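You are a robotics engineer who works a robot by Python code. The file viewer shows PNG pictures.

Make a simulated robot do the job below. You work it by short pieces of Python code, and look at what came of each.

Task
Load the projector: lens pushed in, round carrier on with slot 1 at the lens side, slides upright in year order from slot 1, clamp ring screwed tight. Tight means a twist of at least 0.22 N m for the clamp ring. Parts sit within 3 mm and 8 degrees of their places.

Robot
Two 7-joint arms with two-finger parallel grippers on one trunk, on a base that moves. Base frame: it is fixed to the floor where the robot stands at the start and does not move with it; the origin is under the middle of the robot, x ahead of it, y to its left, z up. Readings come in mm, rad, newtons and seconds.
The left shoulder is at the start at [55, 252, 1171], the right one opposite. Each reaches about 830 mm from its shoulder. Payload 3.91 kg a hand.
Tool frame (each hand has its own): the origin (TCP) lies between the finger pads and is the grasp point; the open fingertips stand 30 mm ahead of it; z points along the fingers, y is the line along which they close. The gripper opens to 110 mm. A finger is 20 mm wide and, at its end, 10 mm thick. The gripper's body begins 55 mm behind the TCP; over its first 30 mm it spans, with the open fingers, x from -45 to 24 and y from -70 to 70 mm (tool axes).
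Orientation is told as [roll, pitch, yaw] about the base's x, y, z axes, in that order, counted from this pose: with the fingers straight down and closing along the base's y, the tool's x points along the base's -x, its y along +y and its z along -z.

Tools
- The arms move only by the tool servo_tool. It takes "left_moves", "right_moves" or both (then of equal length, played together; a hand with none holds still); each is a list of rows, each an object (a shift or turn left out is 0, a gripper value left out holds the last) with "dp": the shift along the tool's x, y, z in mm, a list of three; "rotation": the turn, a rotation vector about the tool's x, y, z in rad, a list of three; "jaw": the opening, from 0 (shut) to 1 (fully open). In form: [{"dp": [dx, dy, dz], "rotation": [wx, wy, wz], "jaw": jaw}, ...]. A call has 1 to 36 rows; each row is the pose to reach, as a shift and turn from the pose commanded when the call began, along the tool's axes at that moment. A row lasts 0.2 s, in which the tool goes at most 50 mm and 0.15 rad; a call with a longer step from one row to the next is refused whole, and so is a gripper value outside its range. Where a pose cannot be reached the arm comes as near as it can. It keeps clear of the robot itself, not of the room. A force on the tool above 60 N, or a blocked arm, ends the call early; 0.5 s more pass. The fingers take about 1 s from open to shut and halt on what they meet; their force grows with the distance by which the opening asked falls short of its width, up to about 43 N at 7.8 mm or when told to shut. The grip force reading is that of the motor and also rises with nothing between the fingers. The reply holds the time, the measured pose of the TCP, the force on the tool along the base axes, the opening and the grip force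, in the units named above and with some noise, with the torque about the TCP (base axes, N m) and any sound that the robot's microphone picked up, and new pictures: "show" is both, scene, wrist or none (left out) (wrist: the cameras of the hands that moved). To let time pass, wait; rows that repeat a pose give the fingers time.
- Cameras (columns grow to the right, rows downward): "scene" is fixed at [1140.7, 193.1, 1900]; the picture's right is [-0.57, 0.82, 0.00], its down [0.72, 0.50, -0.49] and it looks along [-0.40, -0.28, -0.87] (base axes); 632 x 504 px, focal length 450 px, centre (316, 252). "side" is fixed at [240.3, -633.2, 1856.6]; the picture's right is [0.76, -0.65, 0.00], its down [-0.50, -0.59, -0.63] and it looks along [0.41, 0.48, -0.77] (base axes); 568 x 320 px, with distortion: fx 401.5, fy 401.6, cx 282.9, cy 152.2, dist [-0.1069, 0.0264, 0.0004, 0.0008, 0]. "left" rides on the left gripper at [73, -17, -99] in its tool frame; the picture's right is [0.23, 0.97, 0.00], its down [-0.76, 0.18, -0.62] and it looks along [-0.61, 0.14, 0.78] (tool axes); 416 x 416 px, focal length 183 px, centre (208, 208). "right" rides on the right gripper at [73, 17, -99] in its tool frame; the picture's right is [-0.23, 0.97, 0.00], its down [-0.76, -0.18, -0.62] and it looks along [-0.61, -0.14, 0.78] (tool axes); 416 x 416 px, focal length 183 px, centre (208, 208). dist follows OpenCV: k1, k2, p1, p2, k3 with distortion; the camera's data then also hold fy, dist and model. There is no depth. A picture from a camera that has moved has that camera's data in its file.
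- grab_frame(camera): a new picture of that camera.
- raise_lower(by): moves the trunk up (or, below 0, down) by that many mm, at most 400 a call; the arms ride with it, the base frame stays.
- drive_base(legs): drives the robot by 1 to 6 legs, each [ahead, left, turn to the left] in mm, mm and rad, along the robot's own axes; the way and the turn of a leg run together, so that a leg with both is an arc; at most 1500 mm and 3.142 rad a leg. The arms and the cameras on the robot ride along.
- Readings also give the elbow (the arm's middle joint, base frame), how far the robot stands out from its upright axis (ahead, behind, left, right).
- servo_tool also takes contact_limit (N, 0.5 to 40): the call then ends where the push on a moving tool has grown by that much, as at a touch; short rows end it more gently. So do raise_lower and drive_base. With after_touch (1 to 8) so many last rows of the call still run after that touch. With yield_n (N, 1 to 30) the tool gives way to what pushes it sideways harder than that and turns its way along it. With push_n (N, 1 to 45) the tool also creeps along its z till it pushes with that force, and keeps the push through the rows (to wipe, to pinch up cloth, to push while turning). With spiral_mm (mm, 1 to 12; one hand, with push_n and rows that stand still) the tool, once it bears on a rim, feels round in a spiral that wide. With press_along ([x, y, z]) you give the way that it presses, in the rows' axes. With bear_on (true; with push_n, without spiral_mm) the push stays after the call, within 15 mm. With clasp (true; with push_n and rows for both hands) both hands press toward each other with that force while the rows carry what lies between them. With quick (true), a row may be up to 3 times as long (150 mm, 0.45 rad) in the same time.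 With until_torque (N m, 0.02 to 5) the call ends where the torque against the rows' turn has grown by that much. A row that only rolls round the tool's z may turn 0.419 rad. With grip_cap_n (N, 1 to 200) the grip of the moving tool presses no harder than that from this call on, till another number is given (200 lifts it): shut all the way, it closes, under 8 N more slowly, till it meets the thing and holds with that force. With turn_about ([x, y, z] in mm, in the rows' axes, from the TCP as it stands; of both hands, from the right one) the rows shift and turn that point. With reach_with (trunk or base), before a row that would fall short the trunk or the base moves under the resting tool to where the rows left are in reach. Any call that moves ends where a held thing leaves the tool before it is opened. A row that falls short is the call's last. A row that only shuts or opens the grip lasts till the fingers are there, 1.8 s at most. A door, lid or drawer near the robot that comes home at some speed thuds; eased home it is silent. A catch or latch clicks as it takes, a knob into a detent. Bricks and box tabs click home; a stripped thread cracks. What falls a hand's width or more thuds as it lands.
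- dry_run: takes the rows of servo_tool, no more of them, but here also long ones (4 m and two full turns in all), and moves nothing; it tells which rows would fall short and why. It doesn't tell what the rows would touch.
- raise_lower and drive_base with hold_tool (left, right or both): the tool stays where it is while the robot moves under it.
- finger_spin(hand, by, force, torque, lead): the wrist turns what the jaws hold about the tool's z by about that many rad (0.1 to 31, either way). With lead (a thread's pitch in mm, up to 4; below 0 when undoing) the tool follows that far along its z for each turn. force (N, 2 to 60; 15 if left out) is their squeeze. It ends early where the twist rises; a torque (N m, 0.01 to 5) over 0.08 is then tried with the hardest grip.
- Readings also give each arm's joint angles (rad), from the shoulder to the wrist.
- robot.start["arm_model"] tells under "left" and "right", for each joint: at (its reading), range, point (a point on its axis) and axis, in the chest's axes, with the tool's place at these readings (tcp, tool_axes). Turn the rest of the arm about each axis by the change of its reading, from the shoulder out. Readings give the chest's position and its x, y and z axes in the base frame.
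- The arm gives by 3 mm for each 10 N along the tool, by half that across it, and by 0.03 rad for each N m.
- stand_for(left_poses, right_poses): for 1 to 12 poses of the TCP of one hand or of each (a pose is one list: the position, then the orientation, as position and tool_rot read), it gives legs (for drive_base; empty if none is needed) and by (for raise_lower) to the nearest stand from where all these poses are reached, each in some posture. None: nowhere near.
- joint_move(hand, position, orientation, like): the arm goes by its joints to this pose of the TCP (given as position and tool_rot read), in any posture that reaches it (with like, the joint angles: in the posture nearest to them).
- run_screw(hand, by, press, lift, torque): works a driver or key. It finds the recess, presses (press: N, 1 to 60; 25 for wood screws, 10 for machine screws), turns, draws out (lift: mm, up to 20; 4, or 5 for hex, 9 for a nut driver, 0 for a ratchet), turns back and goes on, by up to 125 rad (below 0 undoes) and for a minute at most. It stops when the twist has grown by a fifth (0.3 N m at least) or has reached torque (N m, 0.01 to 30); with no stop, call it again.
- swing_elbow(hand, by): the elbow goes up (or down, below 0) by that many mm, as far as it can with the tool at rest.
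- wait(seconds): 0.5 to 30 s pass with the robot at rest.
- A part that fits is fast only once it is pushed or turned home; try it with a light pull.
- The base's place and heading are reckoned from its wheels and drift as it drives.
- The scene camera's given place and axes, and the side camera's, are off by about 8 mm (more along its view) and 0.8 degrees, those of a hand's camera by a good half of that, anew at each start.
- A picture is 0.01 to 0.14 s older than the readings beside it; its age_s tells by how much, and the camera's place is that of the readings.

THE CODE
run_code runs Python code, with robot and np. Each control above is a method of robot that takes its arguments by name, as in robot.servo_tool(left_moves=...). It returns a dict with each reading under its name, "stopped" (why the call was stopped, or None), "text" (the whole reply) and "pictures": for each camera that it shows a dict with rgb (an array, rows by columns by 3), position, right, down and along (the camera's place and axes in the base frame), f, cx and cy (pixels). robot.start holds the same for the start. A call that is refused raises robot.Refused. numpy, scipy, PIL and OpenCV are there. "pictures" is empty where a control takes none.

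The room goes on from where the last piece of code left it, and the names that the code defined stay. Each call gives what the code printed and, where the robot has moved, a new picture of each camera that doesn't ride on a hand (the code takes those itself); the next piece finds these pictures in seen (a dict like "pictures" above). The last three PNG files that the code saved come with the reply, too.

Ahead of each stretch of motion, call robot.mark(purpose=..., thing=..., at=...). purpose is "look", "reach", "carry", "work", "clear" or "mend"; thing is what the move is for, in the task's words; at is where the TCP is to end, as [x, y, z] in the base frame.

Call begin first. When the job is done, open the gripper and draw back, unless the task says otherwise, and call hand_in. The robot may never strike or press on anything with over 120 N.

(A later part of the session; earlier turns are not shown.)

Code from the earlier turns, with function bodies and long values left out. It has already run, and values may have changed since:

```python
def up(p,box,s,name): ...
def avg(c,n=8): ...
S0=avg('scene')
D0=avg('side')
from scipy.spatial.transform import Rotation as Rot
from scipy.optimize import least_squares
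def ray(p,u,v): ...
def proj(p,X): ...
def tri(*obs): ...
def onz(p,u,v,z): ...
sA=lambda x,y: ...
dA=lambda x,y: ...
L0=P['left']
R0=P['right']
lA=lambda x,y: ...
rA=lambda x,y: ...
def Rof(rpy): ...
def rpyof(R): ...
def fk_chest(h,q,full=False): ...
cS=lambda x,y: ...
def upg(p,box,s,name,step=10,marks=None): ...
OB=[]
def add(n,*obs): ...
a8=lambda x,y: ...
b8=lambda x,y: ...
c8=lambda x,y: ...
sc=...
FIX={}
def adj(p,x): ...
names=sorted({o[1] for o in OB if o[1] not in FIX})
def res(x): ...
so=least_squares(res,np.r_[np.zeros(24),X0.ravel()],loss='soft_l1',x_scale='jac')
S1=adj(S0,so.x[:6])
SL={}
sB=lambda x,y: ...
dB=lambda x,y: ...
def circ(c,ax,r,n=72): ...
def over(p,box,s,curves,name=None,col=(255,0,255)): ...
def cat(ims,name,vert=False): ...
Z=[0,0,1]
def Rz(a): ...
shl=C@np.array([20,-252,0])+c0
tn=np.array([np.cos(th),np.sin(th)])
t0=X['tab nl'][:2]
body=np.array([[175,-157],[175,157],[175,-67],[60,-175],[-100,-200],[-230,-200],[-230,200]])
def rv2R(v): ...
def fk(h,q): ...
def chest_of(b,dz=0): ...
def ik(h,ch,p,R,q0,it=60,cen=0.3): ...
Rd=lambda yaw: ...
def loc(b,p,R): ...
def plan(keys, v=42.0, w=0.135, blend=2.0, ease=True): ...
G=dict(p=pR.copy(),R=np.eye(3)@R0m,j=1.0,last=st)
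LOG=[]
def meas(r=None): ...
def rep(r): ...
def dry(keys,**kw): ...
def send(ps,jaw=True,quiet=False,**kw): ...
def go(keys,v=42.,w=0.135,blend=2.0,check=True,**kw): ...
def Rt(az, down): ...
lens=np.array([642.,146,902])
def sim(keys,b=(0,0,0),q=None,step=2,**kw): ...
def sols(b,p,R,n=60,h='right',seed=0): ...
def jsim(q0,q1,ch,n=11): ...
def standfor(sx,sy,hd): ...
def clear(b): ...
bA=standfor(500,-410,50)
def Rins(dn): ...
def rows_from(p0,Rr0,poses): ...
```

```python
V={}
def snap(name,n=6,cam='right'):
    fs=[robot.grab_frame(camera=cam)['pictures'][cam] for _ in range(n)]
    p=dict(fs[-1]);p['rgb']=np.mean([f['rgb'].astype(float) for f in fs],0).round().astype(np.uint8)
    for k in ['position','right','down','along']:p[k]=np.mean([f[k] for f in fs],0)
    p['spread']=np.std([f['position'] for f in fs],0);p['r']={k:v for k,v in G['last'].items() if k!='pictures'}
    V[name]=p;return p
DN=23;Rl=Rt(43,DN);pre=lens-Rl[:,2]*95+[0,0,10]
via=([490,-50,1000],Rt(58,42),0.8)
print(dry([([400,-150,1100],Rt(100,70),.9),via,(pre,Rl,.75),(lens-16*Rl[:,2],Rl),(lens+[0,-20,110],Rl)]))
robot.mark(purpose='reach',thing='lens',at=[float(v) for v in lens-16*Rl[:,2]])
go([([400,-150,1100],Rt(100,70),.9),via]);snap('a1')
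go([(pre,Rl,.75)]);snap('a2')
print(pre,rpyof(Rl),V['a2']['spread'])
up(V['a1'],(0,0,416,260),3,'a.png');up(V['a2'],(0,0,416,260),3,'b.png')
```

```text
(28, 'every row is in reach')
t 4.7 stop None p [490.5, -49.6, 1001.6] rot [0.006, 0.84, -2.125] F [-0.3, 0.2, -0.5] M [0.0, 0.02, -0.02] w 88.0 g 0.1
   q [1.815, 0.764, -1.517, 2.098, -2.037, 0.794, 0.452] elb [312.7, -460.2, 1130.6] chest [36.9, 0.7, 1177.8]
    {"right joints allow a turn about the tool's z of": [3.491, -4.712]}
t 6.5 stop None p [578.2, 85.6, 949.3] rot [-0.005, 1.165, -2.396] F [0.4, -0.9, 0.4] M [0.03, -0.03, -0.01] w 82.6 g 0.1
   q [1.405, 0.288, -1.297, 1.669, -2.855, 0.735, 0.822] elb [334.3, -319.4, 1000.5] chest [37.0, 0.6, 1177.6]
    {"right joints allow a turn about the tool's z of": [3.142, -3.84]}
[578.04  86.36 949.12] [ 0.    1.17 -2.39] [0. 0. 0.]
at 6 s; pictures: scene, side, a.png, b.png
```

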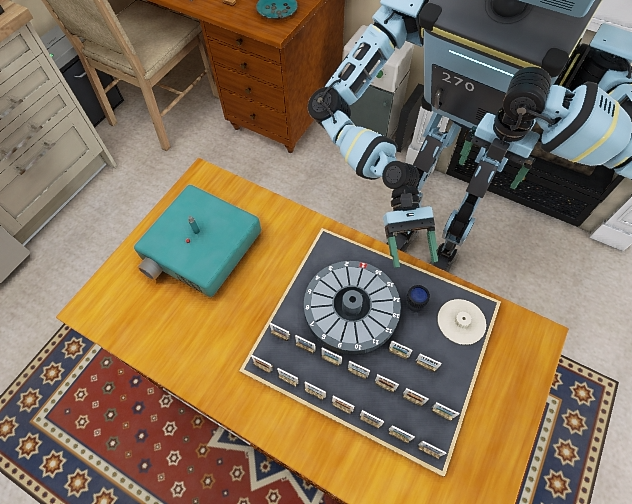

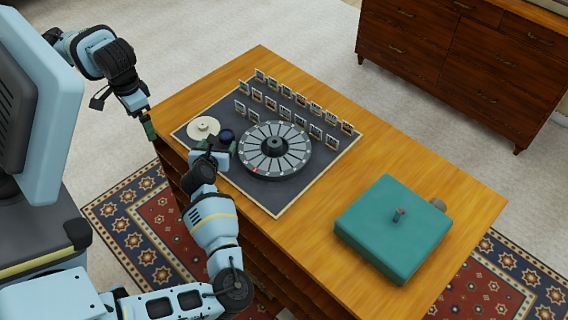

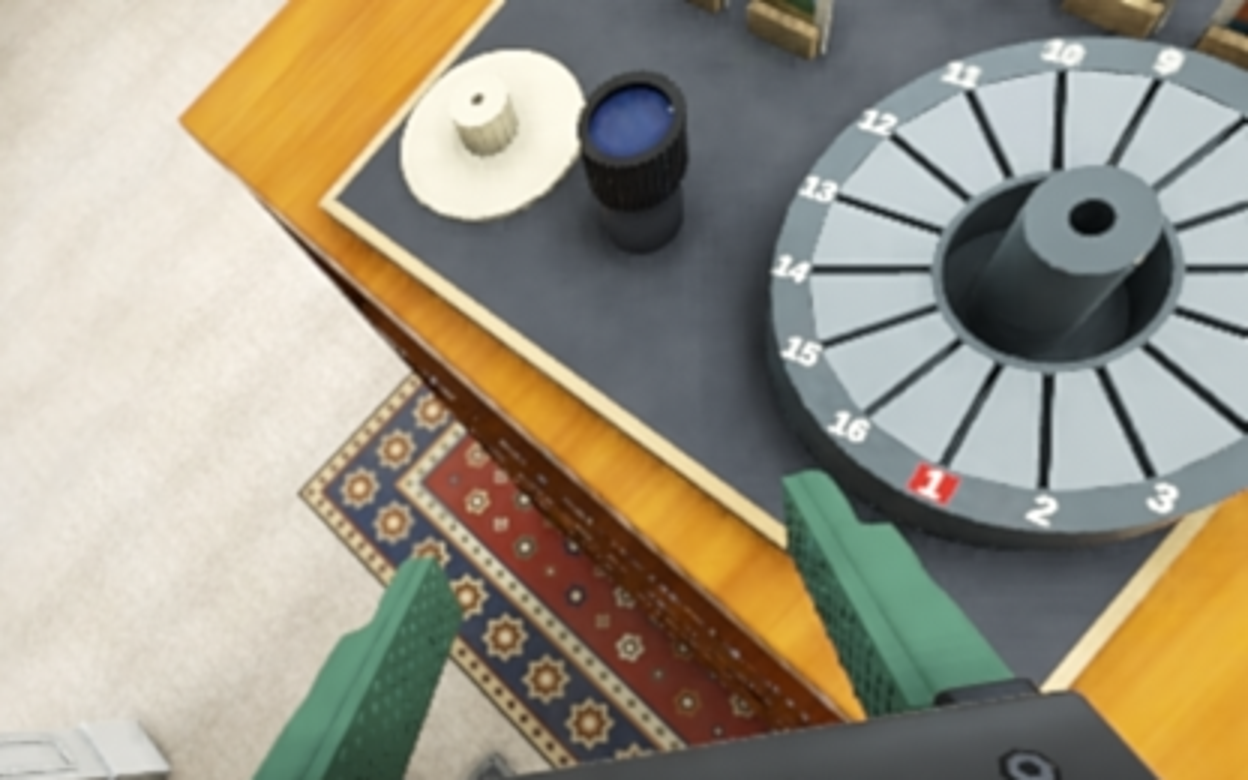

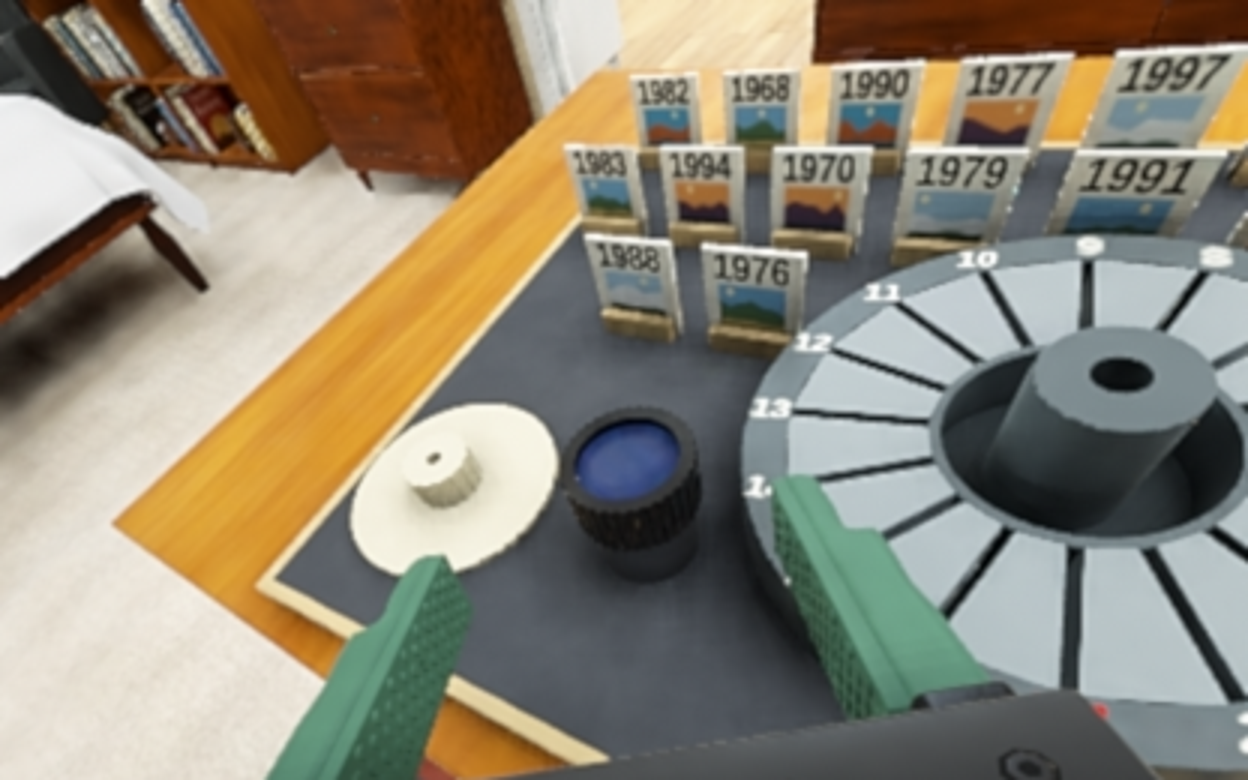

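```python
def fixed():
    s=avg('scene',6);d=avg('side',6)
    return adj(s,so.x[:6]),adj(d,so.x[6:12])
S2,D2=fixed()
t3=lambda n,x,y:(V[n],x/3,y/3)
print('hub a1',onz(*t3('a1',1092,216),911),'a2',onz(*t3('a2',1122,374),911))
print('lens a1',onz(*t3('a1',633,122),911),'a2',onz(*t3('a2',630,460),911))
print('ring',tri(t3('a1',477,99),t3('a2',434,458)))
print('tray',tri(t3('a1',320,206),t3('a2',257,587)))
print('tab',tri(t3('a1',181,120),t3('a2',115,522)))
up(S2,(230,200,510,480),4,'a.png');up(D2,(160,55,380,230),5,'b.png')
df=np.abs(S2['rgb'].astype(int)-S1['rgb']).max(2);up(np.clip(df*3,0,255).astype(np.uint8),(0,0,632,504),2,'c.png')
for r in LOG: print(r['text'])
```

```text
hub a1 [723.16 -33.97 911.  ] a2 [738.92  21.31 911.  ]
lens a1 [640.52 141.78 911.  ] a2 [640.69 142.24 911.  ]
ring (array([621. , 265.4, 873.6]), [0.5, 0.5])
tray (array([515.5, 328. , 846. ]), [0.3, 0.3])
tab (array([484.3, 495.1, 836.1]), [0.2, 0.2])
time_s: 4.7
left_position: [406.7, 145.6, 1143.1]
left_tool_rot: [0.002, 0.0, 0.002]
left_wrist_force: [-0.2, 0.1, -0.1]
left_moment: [-0.03, -0.01, 0.0]
left_gripper_width: 110.1
left_grasp_force: 0.0
left_joint angles: [2.187, 0.644, -1.306, 1.979, 1.89, -1.854, 1.405]
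left_elbow: [329.7, 430.7, 1238.0]
right_position: [490.5, -49.6, 1001.6]
right_tool_rot: [0.006, 0.84, -2.125]
right_wrist_force: [-0.3, 0.2, -0.5]
right_moment: [0.0, 0.02, -0.02]
right_gripper_width: 88.0
right_grasp_force: 0.1
right_joint angles: [1.815, 0.764, -1.517, 2.098, -2.037, 0.794, 0.452]
right_elbow: [312.7, -460.2, 1130.6]
right joints allow a turn about the tool's z of: [3.491, -4.712]
trunk travel left (down, up): [-431.0, 83.0]
robot x, y, heading: [-0.6, -1.0, -0.0]
stands out: [551.0, 280.0, 498.0, 525.0]
chest position: [36.9, 0.7, 1177.8]
chest axes: [[0.9184, 0.0, -0.3957], [0.0, 1.0, 0.0], [0.3957, 0.0, 0.9184]]
time_s: 6.5
left_position: [406.7, 145.6, 1143.3]
left_tool_rot: [0.002, 0.0, 0.002]
left_wrist_force: [-0.2, 0.1, -0.2]
left_moment: [0.0, 0.03, 0.0]
left_gripper_width: 110.1
left_grasp_force: 0.0
left_joint angles: [2.187, 0.644, -1.306, 1.979, 1.89, -1.854, 1.405]
left_elbow: [330.1, 428.9, 1236.9]
right_position: [578.2, 85.6, 949.3]
right_tool_rot: [-0.005, 1.165, -2.396]
right_wrist_force: [0.4, -0.9, 0.4]
right_moment: [0.03, -0.03, -0.01]
right_gripper_width: 82.6
right_grasp_force: 0.1
right_joint angles: [1.405, 0.288, -1.297, 1.669, -2.855, 0.735, 0.822]
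right_elbow: [334.3, -319.4, 1000.5]
right joints allow a turn about the tool's z of: [3.142, -3.84]
trunk travel left (down, up): [-431.0, 83.0]
robot x, y, heading: [-0.6, -1.0, -0.0]
stands out: [636.0, 280.0, 498.0, 385.0]
chest position: [37.0, 0.6, 1177.6]
chest axes: [[0.9182, 0.0, -0.3962], [0.0, 1.0, 0.0], [0.3962, -0.0001, 0.9182]]
at 6 s; pictures: a.png, b.png, c.png
```

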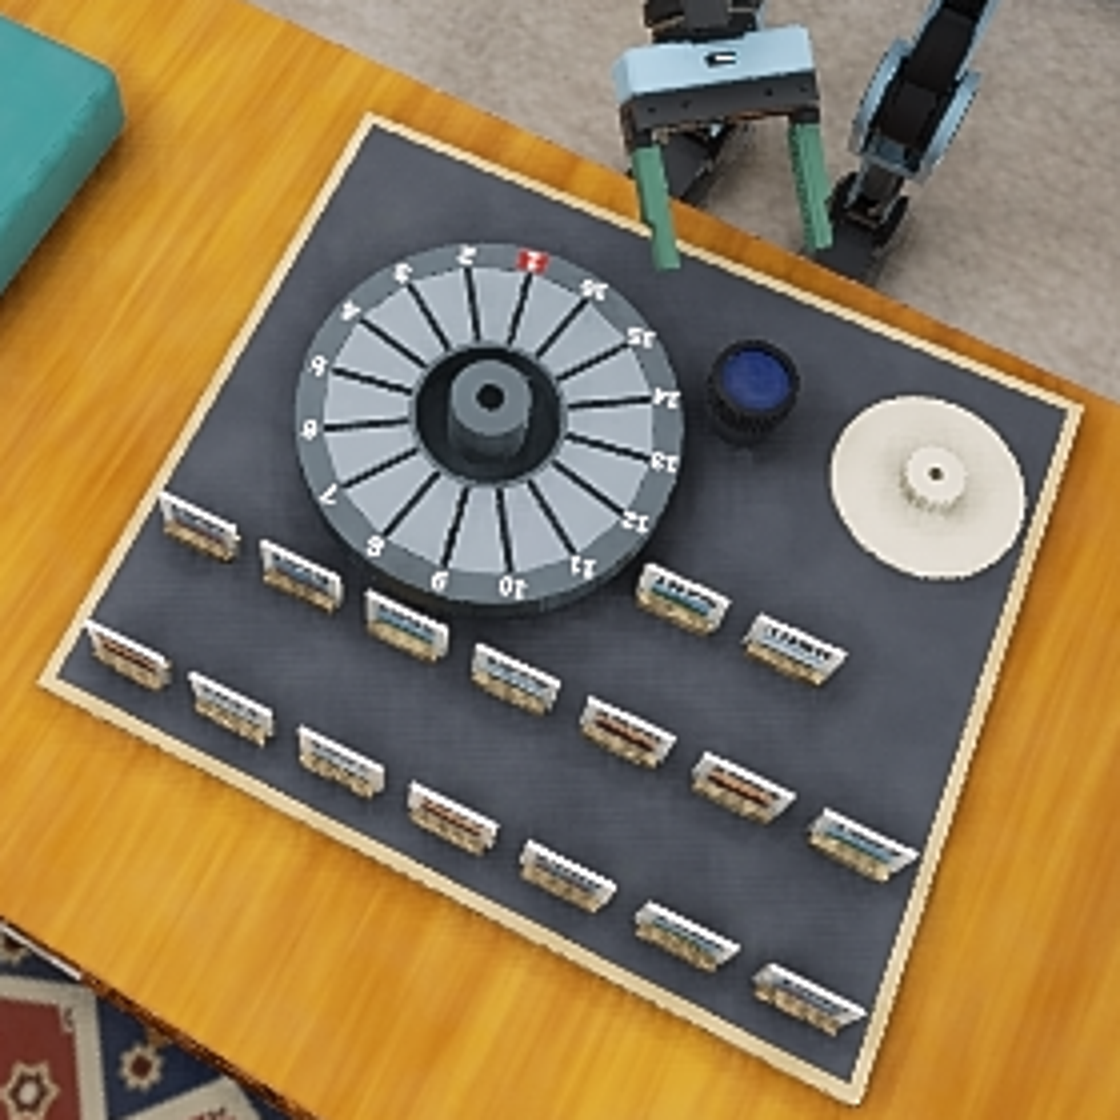

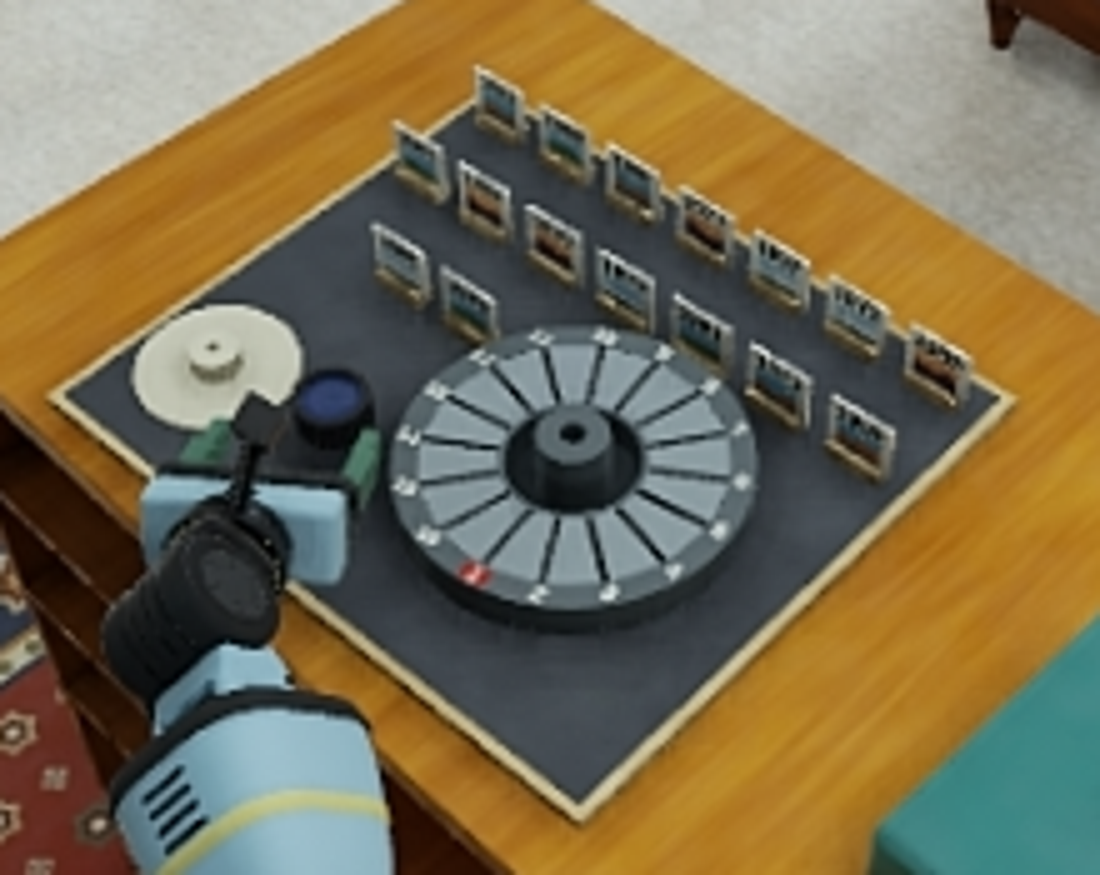

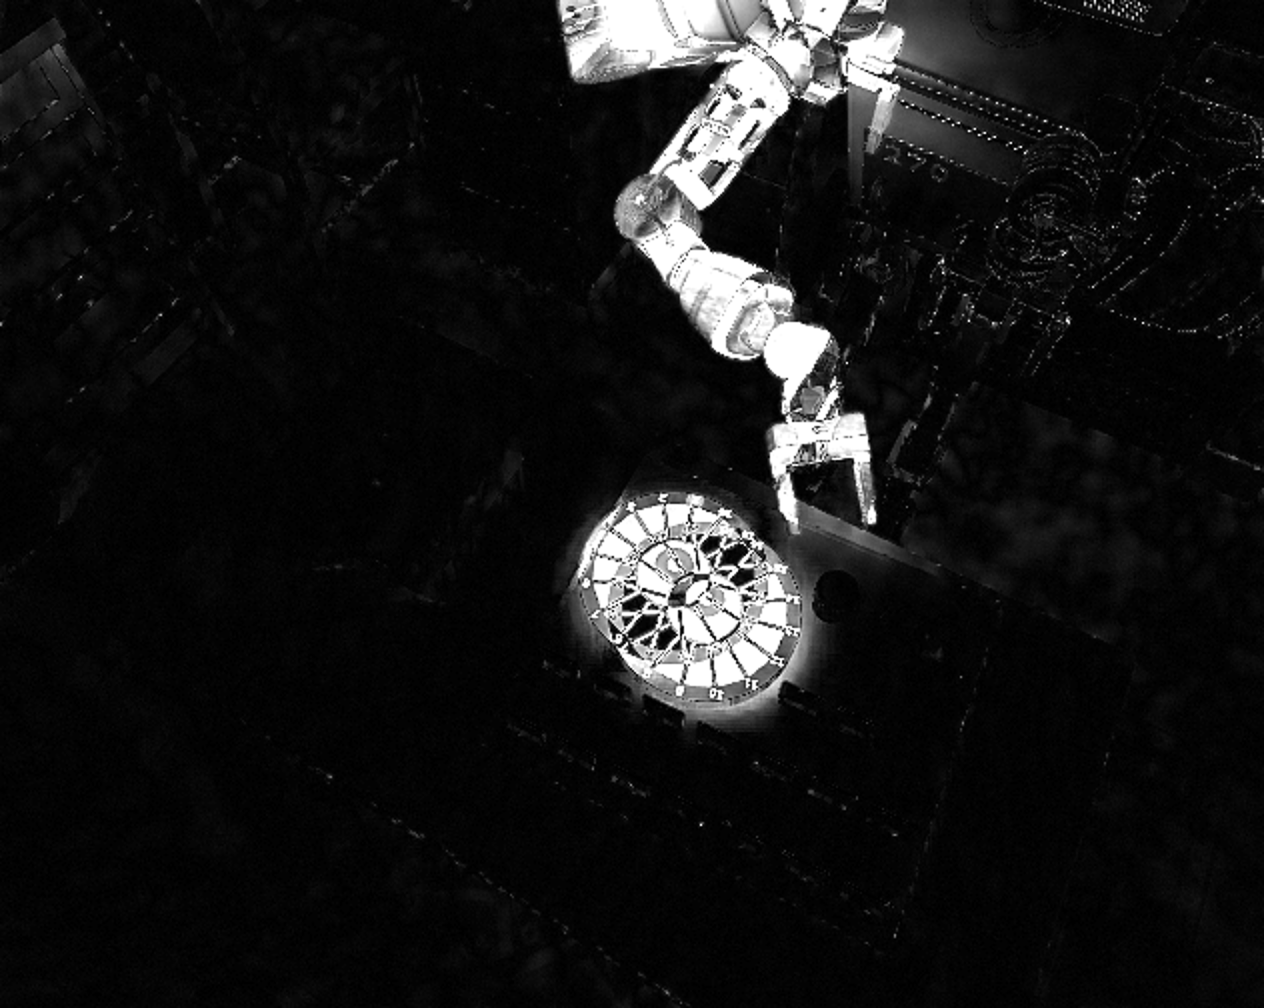

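```python
def hand(p,he):
    # hand-eye correction he, in the camera's own axes
    M=np.c_[p['right'],p['down'],p['along']];U,_,Wt=np.linalg.svd(M);M=U@Wt
    q=dict(p);q['position']=np.array(p['position'])+M@he[:3];M2=M@rv2R(np.array(he[3:6]))
    q['right'],q['down'],q['along']=M2.T;return q
V['R0']=R0
OB2=[(c,n,u,v) for c,n,u,v in OB]
def ad(view,s,**d):
    for n,(x,y) in d.items(): OB2.append((view,n.replace('_',' '),x/s,y/s))
ad('a1',3,tray_nl=(320,206),tab_nl=(181,120),ring_hole=(477,99),hub=(1092,216),slot1=(934,485),slot9=(1168,62),slot13=(817,190),lens_top=(632,121))
ad('a2',3,tray_nl=(257,587),tab_nl=(115,522),ring_hole=(434,458),lens_top=(629,459),F6L=(629,75),F6R=(696,73),F5L=(724,72),F5R=(799,69),F4L=(832,66),F4R=(924,62),F3L=(962,59),F3R=(1074,54),F2L=(1120,50),
 M6L=(565,146),M6R=(637,146),M5L=(661,146),M5R=(742,147),M4L=(772,147),M4R=(872,148),M3L=(907,149),M3R=(1030,149),M2L=(1079,150),M2R=(1228,151),N1L=(584,235),N1R=(673,239),N0L=(702,244),N0R=(807,252))
def cams2(x):
    cs={'S':adj(S0,x[:6]),'D':adj(D0,x[6:12]),'L0':adj(L0,x[12:18])}
    for k in ['R0','a1','a2']: cs[k]=hand(V[k],x[18:24])
    return cs
def res2(x):
    cs=cams2(x);X=dict(zip(names,x[24:].reshape(-1,3)));X.update(FIX);r=[]
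    for c,n,u,v in OB2: r+=list((proj(cs[c],X[n])[0]-[u,v])/(0.4 if n not in FIX else 1.0))
    for i in range(4):
        s=1 if i<2 else .55
        r+=list(x[6*i:6*i+3]/(6*s))+list(x[6*i+3:6*i+6]/(0.01*s))
    for grp in [[n+e for n in sc for e in 'RL'],['tray nr','tray nl','tray fr'],['slot1','slot5','slot9','slot13'],['tab fr','tab nl']]:
        z=np.array([X[n][2] for n in grp]); r+=list((z-z.mean())/0.3)
    r+=list((X['spindle top']-X['spindle base'])[:2]/0.5)
    r+=[(np.linalg.norm(X[n+'R']-X[n+'L'])-50)/1. for n in sc]
    return np.array(r)
x0=so.x.copy();x0[18:24]=0
so=least_squares(res2,x0,loss='soft_l1',x_scale='jac')
print(np.sqrt(np.mean(so.fun**2)));np.set_printoptions(precision=4);print(so.x[:24].reshape(4,6));np.set_printoptions(precision=2)
cov=np.linalg.inv(so.jac.T@so.jac);print(np.sqrt(np.diag(cov))[18:24]*[1,1,1,1e3,1e3,1e3])
X=dict(zip(names,so.x[24:].reshape(-1,3)));HE=so.x[18:24].copy()
for n in names:
    if n[:2] not in sc: print(n,X[n].round(1),np.sqrt(np.diag(cov))[24+3*names.index(n):][:3])
for n in sorted(sc):
    a,b=X[n+'R'],X[n+'L'];SL[n]=(a+b)/2;print(n,SL[n].round(1),round(np.linalg.norm(b-a),1),round(np.degrees(np.arctan2(-(b-a)[0],(b-a)[1])),1))
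lt=X['lens top'];cs=cams2(so.x)
cv=[circ(lt,Z,25),circ(lt-[0,0,25],Z,25),circ(lt-[0,0,60],Z,20)]
cat([over(cs['a1'],(180,15,245,95),9,cv),over(cs['a2'],(178,125,245,205),9,cv)],'a.png')
```

```text
0.560370562155865
[[ 0.3152 10.2206 -6.403  -0.0177  0.0026 -0.0012]
 [-3.6176 -4.8525  4.6026  0.0082  0.0048  0.0077]
 [-4.2123 -1.734   6.4307  0.0052  0.0022 -0.0079]
 [ 0.3925  0.0427 -0.4302 -0.0004  0.0027  0.0048]]
[1.12 0.73 1.24 1.73 1.62 1.71]
hub [726.1 -35.5 909.2] [1.39 0.71 1.63]
lens top [643.2 143.4 908.8] [1.24 1.06 1.59]
pin [ 844.2 -410.9  920. ] [1.81 1.7  2.08]
ring hole [621.2 259.9 876.4] [1.19 1.36 1.6 ]
slot1 [622.5 -70.4 883.6] [1.1  0.74 1.55]
slot13 [691.3  68.1 883.6] [1.25 0.88 1.54]
slot5 [ 759.4 -138.7  883.5] [1.57 1.12 1.55]
slot9 [829.9  -1.3 883.6] [1.61 0.83 1.54]
spindle base [ 809.  -413.9  914.5] [1.67 1.59 2.15]
spindle top [ 808.9 -414.   980.3] [1.67 1.59 1.97]
tab fr [1173.1 -581.2  840.9] [2.74 2.66 1.8 ]
tab nl [487.7 483.4 840.8] [1.19 2.32 1.77]
tray fr [1019.5 -112.1  852.8] [2.18 1.27 1.6 ]
tray nl [517.9 317.  852.8] [1.   1.48 1.57]
tray nr [ 587.5 -173.7  852.8] [1.25 0.98 1.6 ]
F0 [979.5 -71.  904.2] 50.3 8.8
F1 [969.9  -5.5 904.2] 50.0 9.3
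F2 [960.4  60.8 904.4] 49.7 7.6
F3 [950.6 128.1 904.3] 50.2 8.0
F4 [941.  195.6 904.2] 49.9 7.7
F5 [931.2 262.3 904.1] 49.4 7.7
F6 [922.3 329.3 904.2] 50.0 7.5
M0 [895.7 -83.7 904.2] 50.4 8.9
M1 [886.3 -17.5 904.3] 50.0 8.9
M2 [876.6  49.2 904.3] 49.6 8.9
M3 [867.2 116.9 904.2] 50.4 9.2
M4 [857.5 183.6 904.2] 50.4 8.9
M5 [848.2 250.2 904.2] 50.0 8.0
M6 [838.5 316.5 904.2] 50.7 8.8
N0 [774.4 172.  904.3] 50.2 9.1
N1 [764.5 238.6 904.3] 50.6 10.4
at 6 s; pictures: a.png
```

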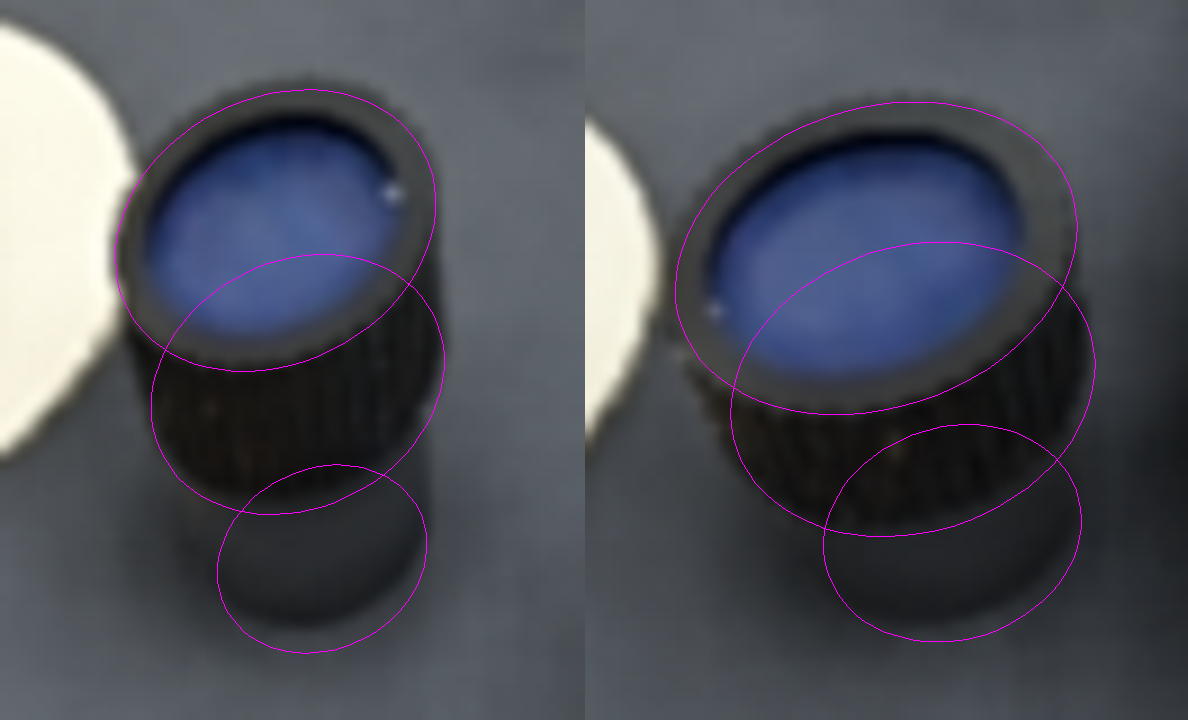

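```python
YEAR=dict(F6=1982,F5=1968,F4=1990,F3=1977,F2=1997,M6=1983,M5=1994,M4=1970,M3=1979,M2=1991,N1=1988,N0=1976)
Rl=Rt(45,DN);lens=np.array([643.2,143.3,902.7]);g=lens-18*Rl[:,2]
robot.mark(purpose='reach',thing='lens',at=[float(v) for v in g])
go([(g-Rl[:,2]*40+[0,0,3],Rl,.64),(g,Rl,.64)],v=25,blend=1.5);p=snap('a3')
print(g,rpyof(Rl))
cv=[circ(lt+[0,0,.5],Z,25.5),circ(lt-[0,0,23.5],Z,25.5)]
over(hand(p,HE),(0,0,416,280),3,cv,'a.png')
```

```text
t 7.7 stop None p [631.7, 131.2, 908.9] rot [-0.005, 1.166, -2.362] F [0.3, -0.1, -0.6] M [-0.02, 0.02, 0.03] w 70.3 g 0.1
   q [1.442, 0.091, -1.34, 1.246, -2.779, 0.49, 0.717] elb [347.9, -255.2, 1003.2] chest [37.1, 0.8, 1177.6]
    {"right joints allow a turn about the tool's z of": [2.094, -4.014]}
[631.48 131.58 909.73] [ 0.    1.17 -2.36]
at 8 s; pictures: scene, side, a.png
```

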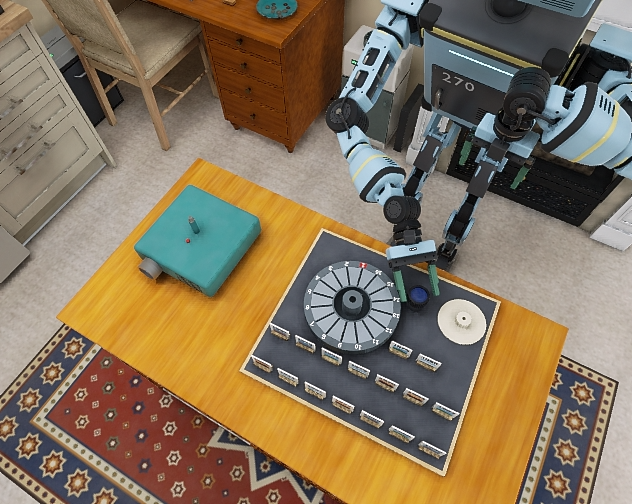

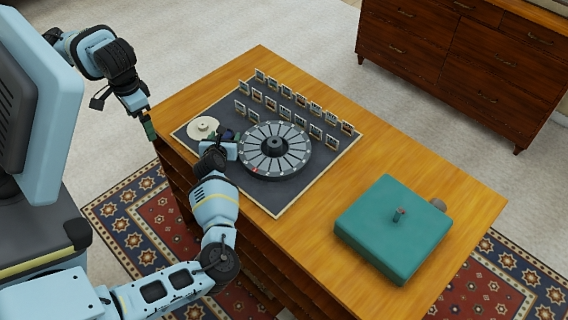

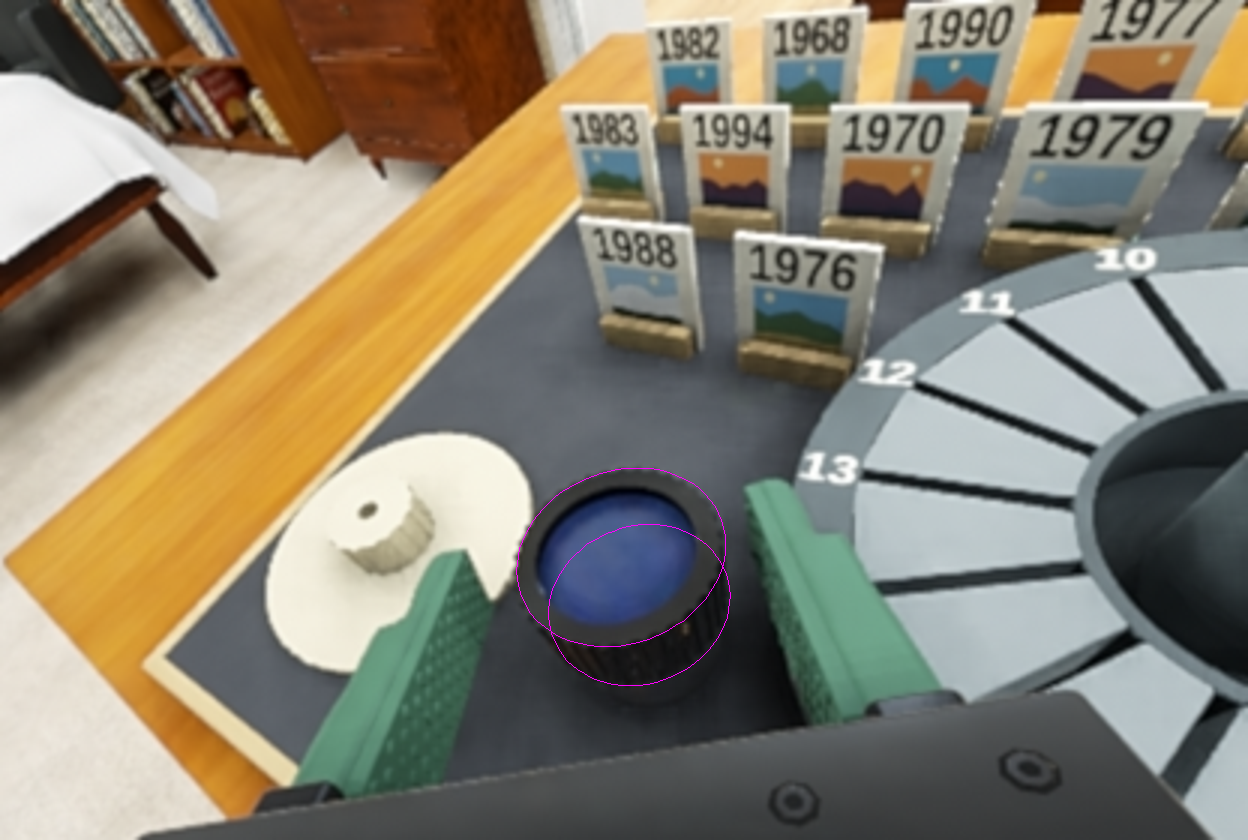

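```python
send([(G['p'],G['R'],0.0)]);snap('a4')
for n,(u,v) in dict(appl=(372,148),appl2=(341,133),desk=(290,152),fire=(580,224),fire2=(410,160)).items(): print(n,onz(S1,u,v,0).round())
robot.mark(purpose='carry',thing='lens',at=[1023,-451,897])
go([(g+[0,0,45],Rl),(g+[-10,-30,120],Rt(45,28))],v=35);p=snap('a5')
cat([upg(V['a4'],(130,120,300,260),4,None),upg(V['a5'],(130,120,300,260),4,None)],'a.png')
```

```text
t 8.8 stop None p [631.6, 131.0, 908.7] rot [-0.002, 1.168, -2.358] F [-0.7, 0.5, -0.3] M [0.0, -0.06, -0.02] w 51.0 g 42.8
   q [1.44, 0.091, -1.34, 1.246, -2.78, 0.49, 0.717] elb [347.9, -255.2, 1003.2] chest [37.1, 0.7, 1177.6]
    {'left_mean force': [0.19, 0.23, -0.16], 'right_mean force': [0.06, 0.25, 0.09], "right joints allow a turn about the tool's z of": [2.094, -4.014]}
appl [-458. -542.    0.]
appl2 [-456. -746.   -0.]
desk [-179. -903.    0.]
fire [-607.  573.    0.]
fire2 [-499. -326.    0.]
t 10.4 stop None p [620.6, 100.4, 1030.7] rot [0.0, 1.081, -2.354] F [-0.5, 0.5, -1.2] M [-0.05, -0.02, 0.02] w 51.0 g 43.2
   q [1.703, 0.223, -1.347, 1.51, -2.442, 0.764, 0.674] elb [375.3, -295.7, 1088.4] chest [37.2, 0.8, 1177.4]
    {"right joints allow a turn about the tool's z of": [2.967, -4.887]}
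at 10 s; pictures: scene, side, a.png
```

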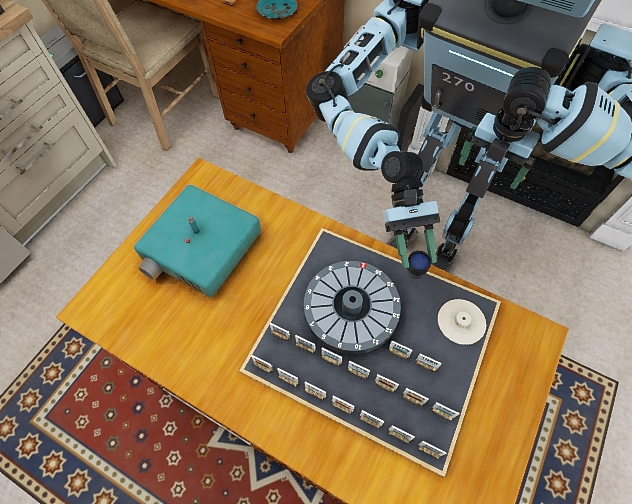

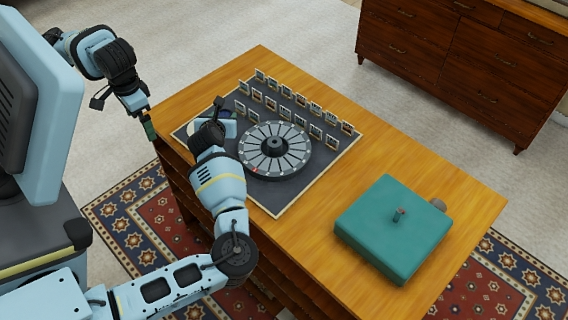

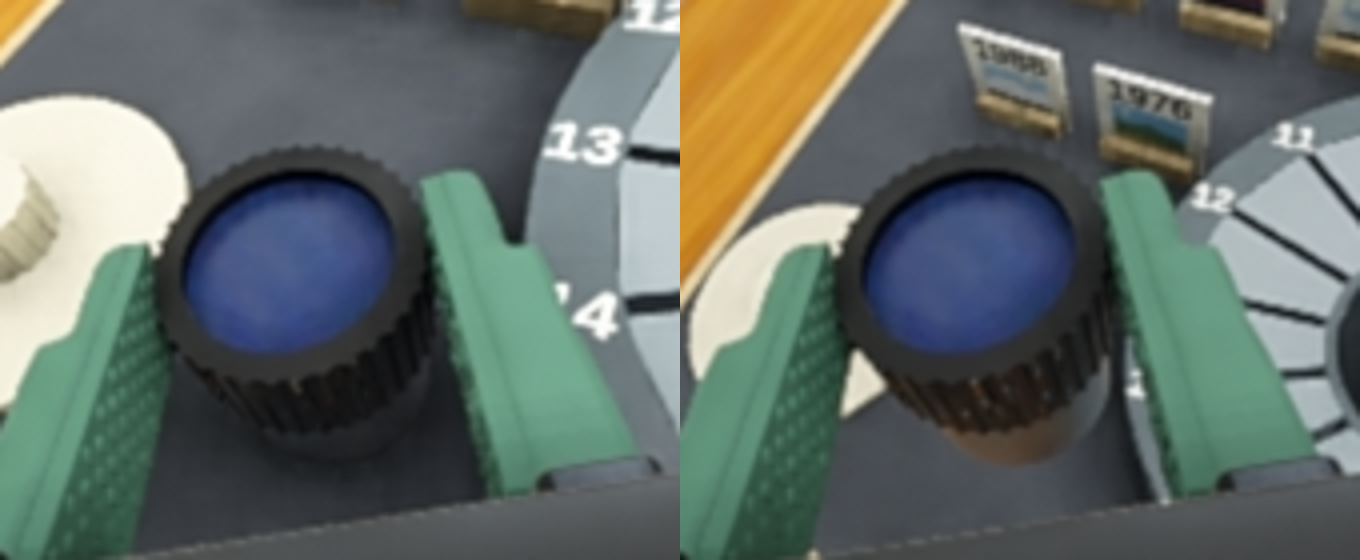

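```python
def drive(b):
    r0=G['last'];x,y,h=r0['robot x, y, heading'];d=Rz(h)[:2,:2].T@(np.array(b[:2])-[x,y]);t=b[2]-h
    v=Rz(-t/2)[:2,:2]@d*((t/2)/np.sin(t/2) if abs(t)>1e-6 else 1)
    pm,Rm=meas(r0);dp=Rm.T@(G['p']-pm);dR=Rm.T@G['R']
    r=robot.drive_base(legs=[[float(v[0]),float(v[1]),float(t)]]);G['last']=r;LOG.append({k:v for k,v in r.items() if k!='pictures'})
    x2,y2,h2=r['robot x, y, heading']
    pm,Rm=meas(r);G['p'],G['R']=pm+Rm@dp,Rm@dR
    rep(r);print(v,t,r['robot x, y, heading'],r['stands out']);return r
pG,RG=meas(V['a4']['r'])
robot.mark(purpose='carry',thing='lens',at=[1023,-451,897])
r=drive(bA);p=snap('b0');up(p,(0,0,416,280),3,'a.png')
print(r['text'])
```

```text
t 14.3 stop None p [592.4, 242.5, 1029.7] rot [0.001, 1.082, -1.491] F [0.1, -0.5, -1.7] M [-0.02, -0.03, 0.0] w 51.0 g 42.7
   q [1.702, 0.223, -1.347, 1.51, -2.443, 0.763, 0.674] elb [732.2, -203.4, 1086.4] chest [288.8, -268.5, 1178.3]
[ 128.5  -390.15] 0.8726646259971648 [268.1, -294.9, 0.863] [669.0, 280.0, 498.0, 366.0]
time_s: 14.3
left_position: [419.7, 107.9, 1141.7]
left_tool_rot: [-0.001, 0.0, 0.866]
left_wrist_force: [0.1, 0.0, 0.0]
left_moment: [-0.03, 0.02, 0.04]
left_gripper_width: 110.1
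left_grasp_force: 0.0
left_joint angles: [2.189, 0.644, -1.306, 1.979, 1.892, -1.854, 1.405]
left_elbow: [157.0, 234.2, 1236.1]
right_position: [592.4, 242.5, 1029.7]
right_tool_rot: [0.001, 1.082, -1.491]
right_wrist_force: [0.1, -0.5, -1.7]
right_moment: [-0.02, -0.03, 0.0]
right_gripper_width: 51.0
right_grasp_force: 42.7
right_joint angles: [1.702, 0.223, -1.347, 1.51, -2.443, 0.763, 0.674]
right_elbow: [732.2, -203.4, 1086.4]
trunk travel left (down, up): [-431.0, 84.0]
robot x, y, heading: [268.1, -294.9, 0.863]
stands out: [669.0, 280.0, 498.0, 366.0]
chest position: [288.8, -268.5, 1178.3]
chest axes: [[0.5955, 0.6985, -0.3968], [-0.7609, 0.6489, 0.0003], [0.2577, 0.3018, 0.9179]]
at 14 s; pictures: scene, side, a.png
```

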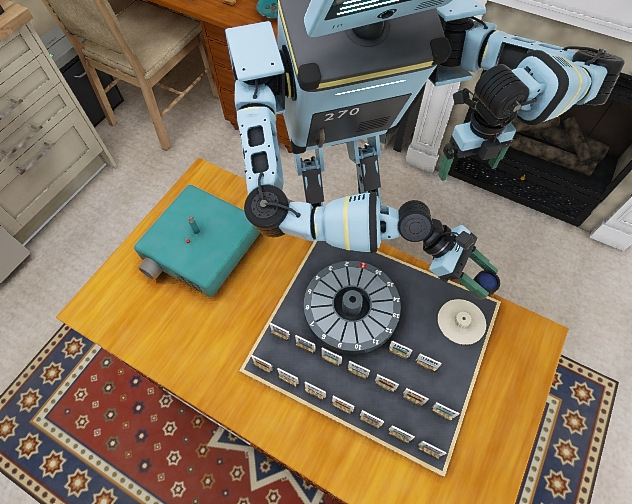

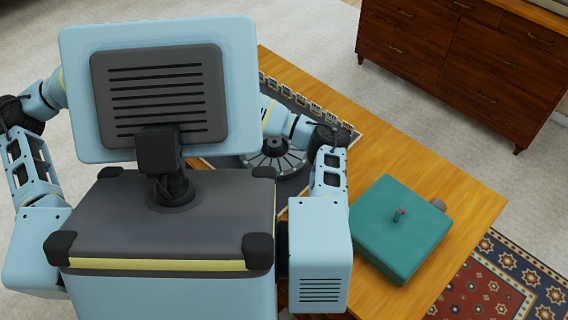

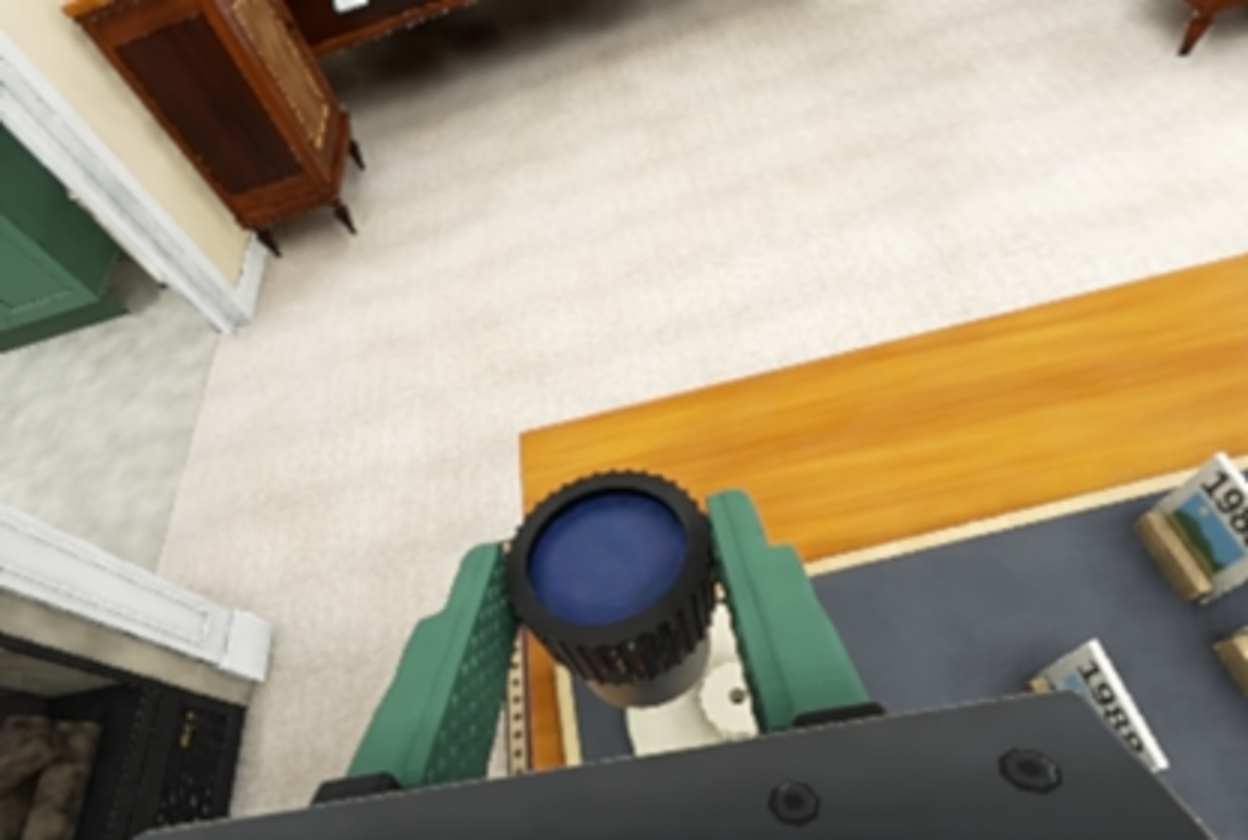

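```python
Ri=Rins(DN)
K=[([740,0,1075],Rt(70,58)),([900,-290,1085],Rt(25,92)),([985,-410,1060],Rt(8,108))]
print(dry(K+[([1028,-451,1005],Ri),([1028,-451,897],Ri),([980,-455,897],Ri)]))
go(K);snap('b1')
go([([1028,-451,1005],Ri)]);snap('b2')
up(V['b1'],(0,0,416,280),3,'a.png');up(V['b2'],(0,0,416,280),3,'b.png')
```

```text
(27, 'every row is in reach')
t 19.1 stop None p [988.1, -409.4, 1061.0] rot [-0.001, -0.311, -2.998] F [1.0, -0.2, -0.9] M [0.02, -0.06, 0.01] w 51.0 g 43.1
   q [2.162, 1.412, -1.581, 1.225, -1.429, 2.011, 0.585] elb [790.3, -564.0, 1189.3] chest [287.6, -268.3, 1182.0]
    {"right joints allow a turn about the tool's z of": [2.269, -3.491]}
t 21.1 stop None p [1031.6, -449.2, 1008.9] rot [0.002, -0.398, -3.052] F [0.5, -0.4, -1.3] M [0.03, -0.04, -0.02] w 51.0 g 42.9
   q [2.032, 1.285, -1.628, 0.794, -1.443, 1.965, 0.305] elb [808.4, -527.0, 1179.5] chest [287.6, -268.4, 1182.0]
    {"right joints allow a turn about the tool's z of": [2.618, -3.316]}
at 21 s; pictures: scene, side, a.png, b.png
```

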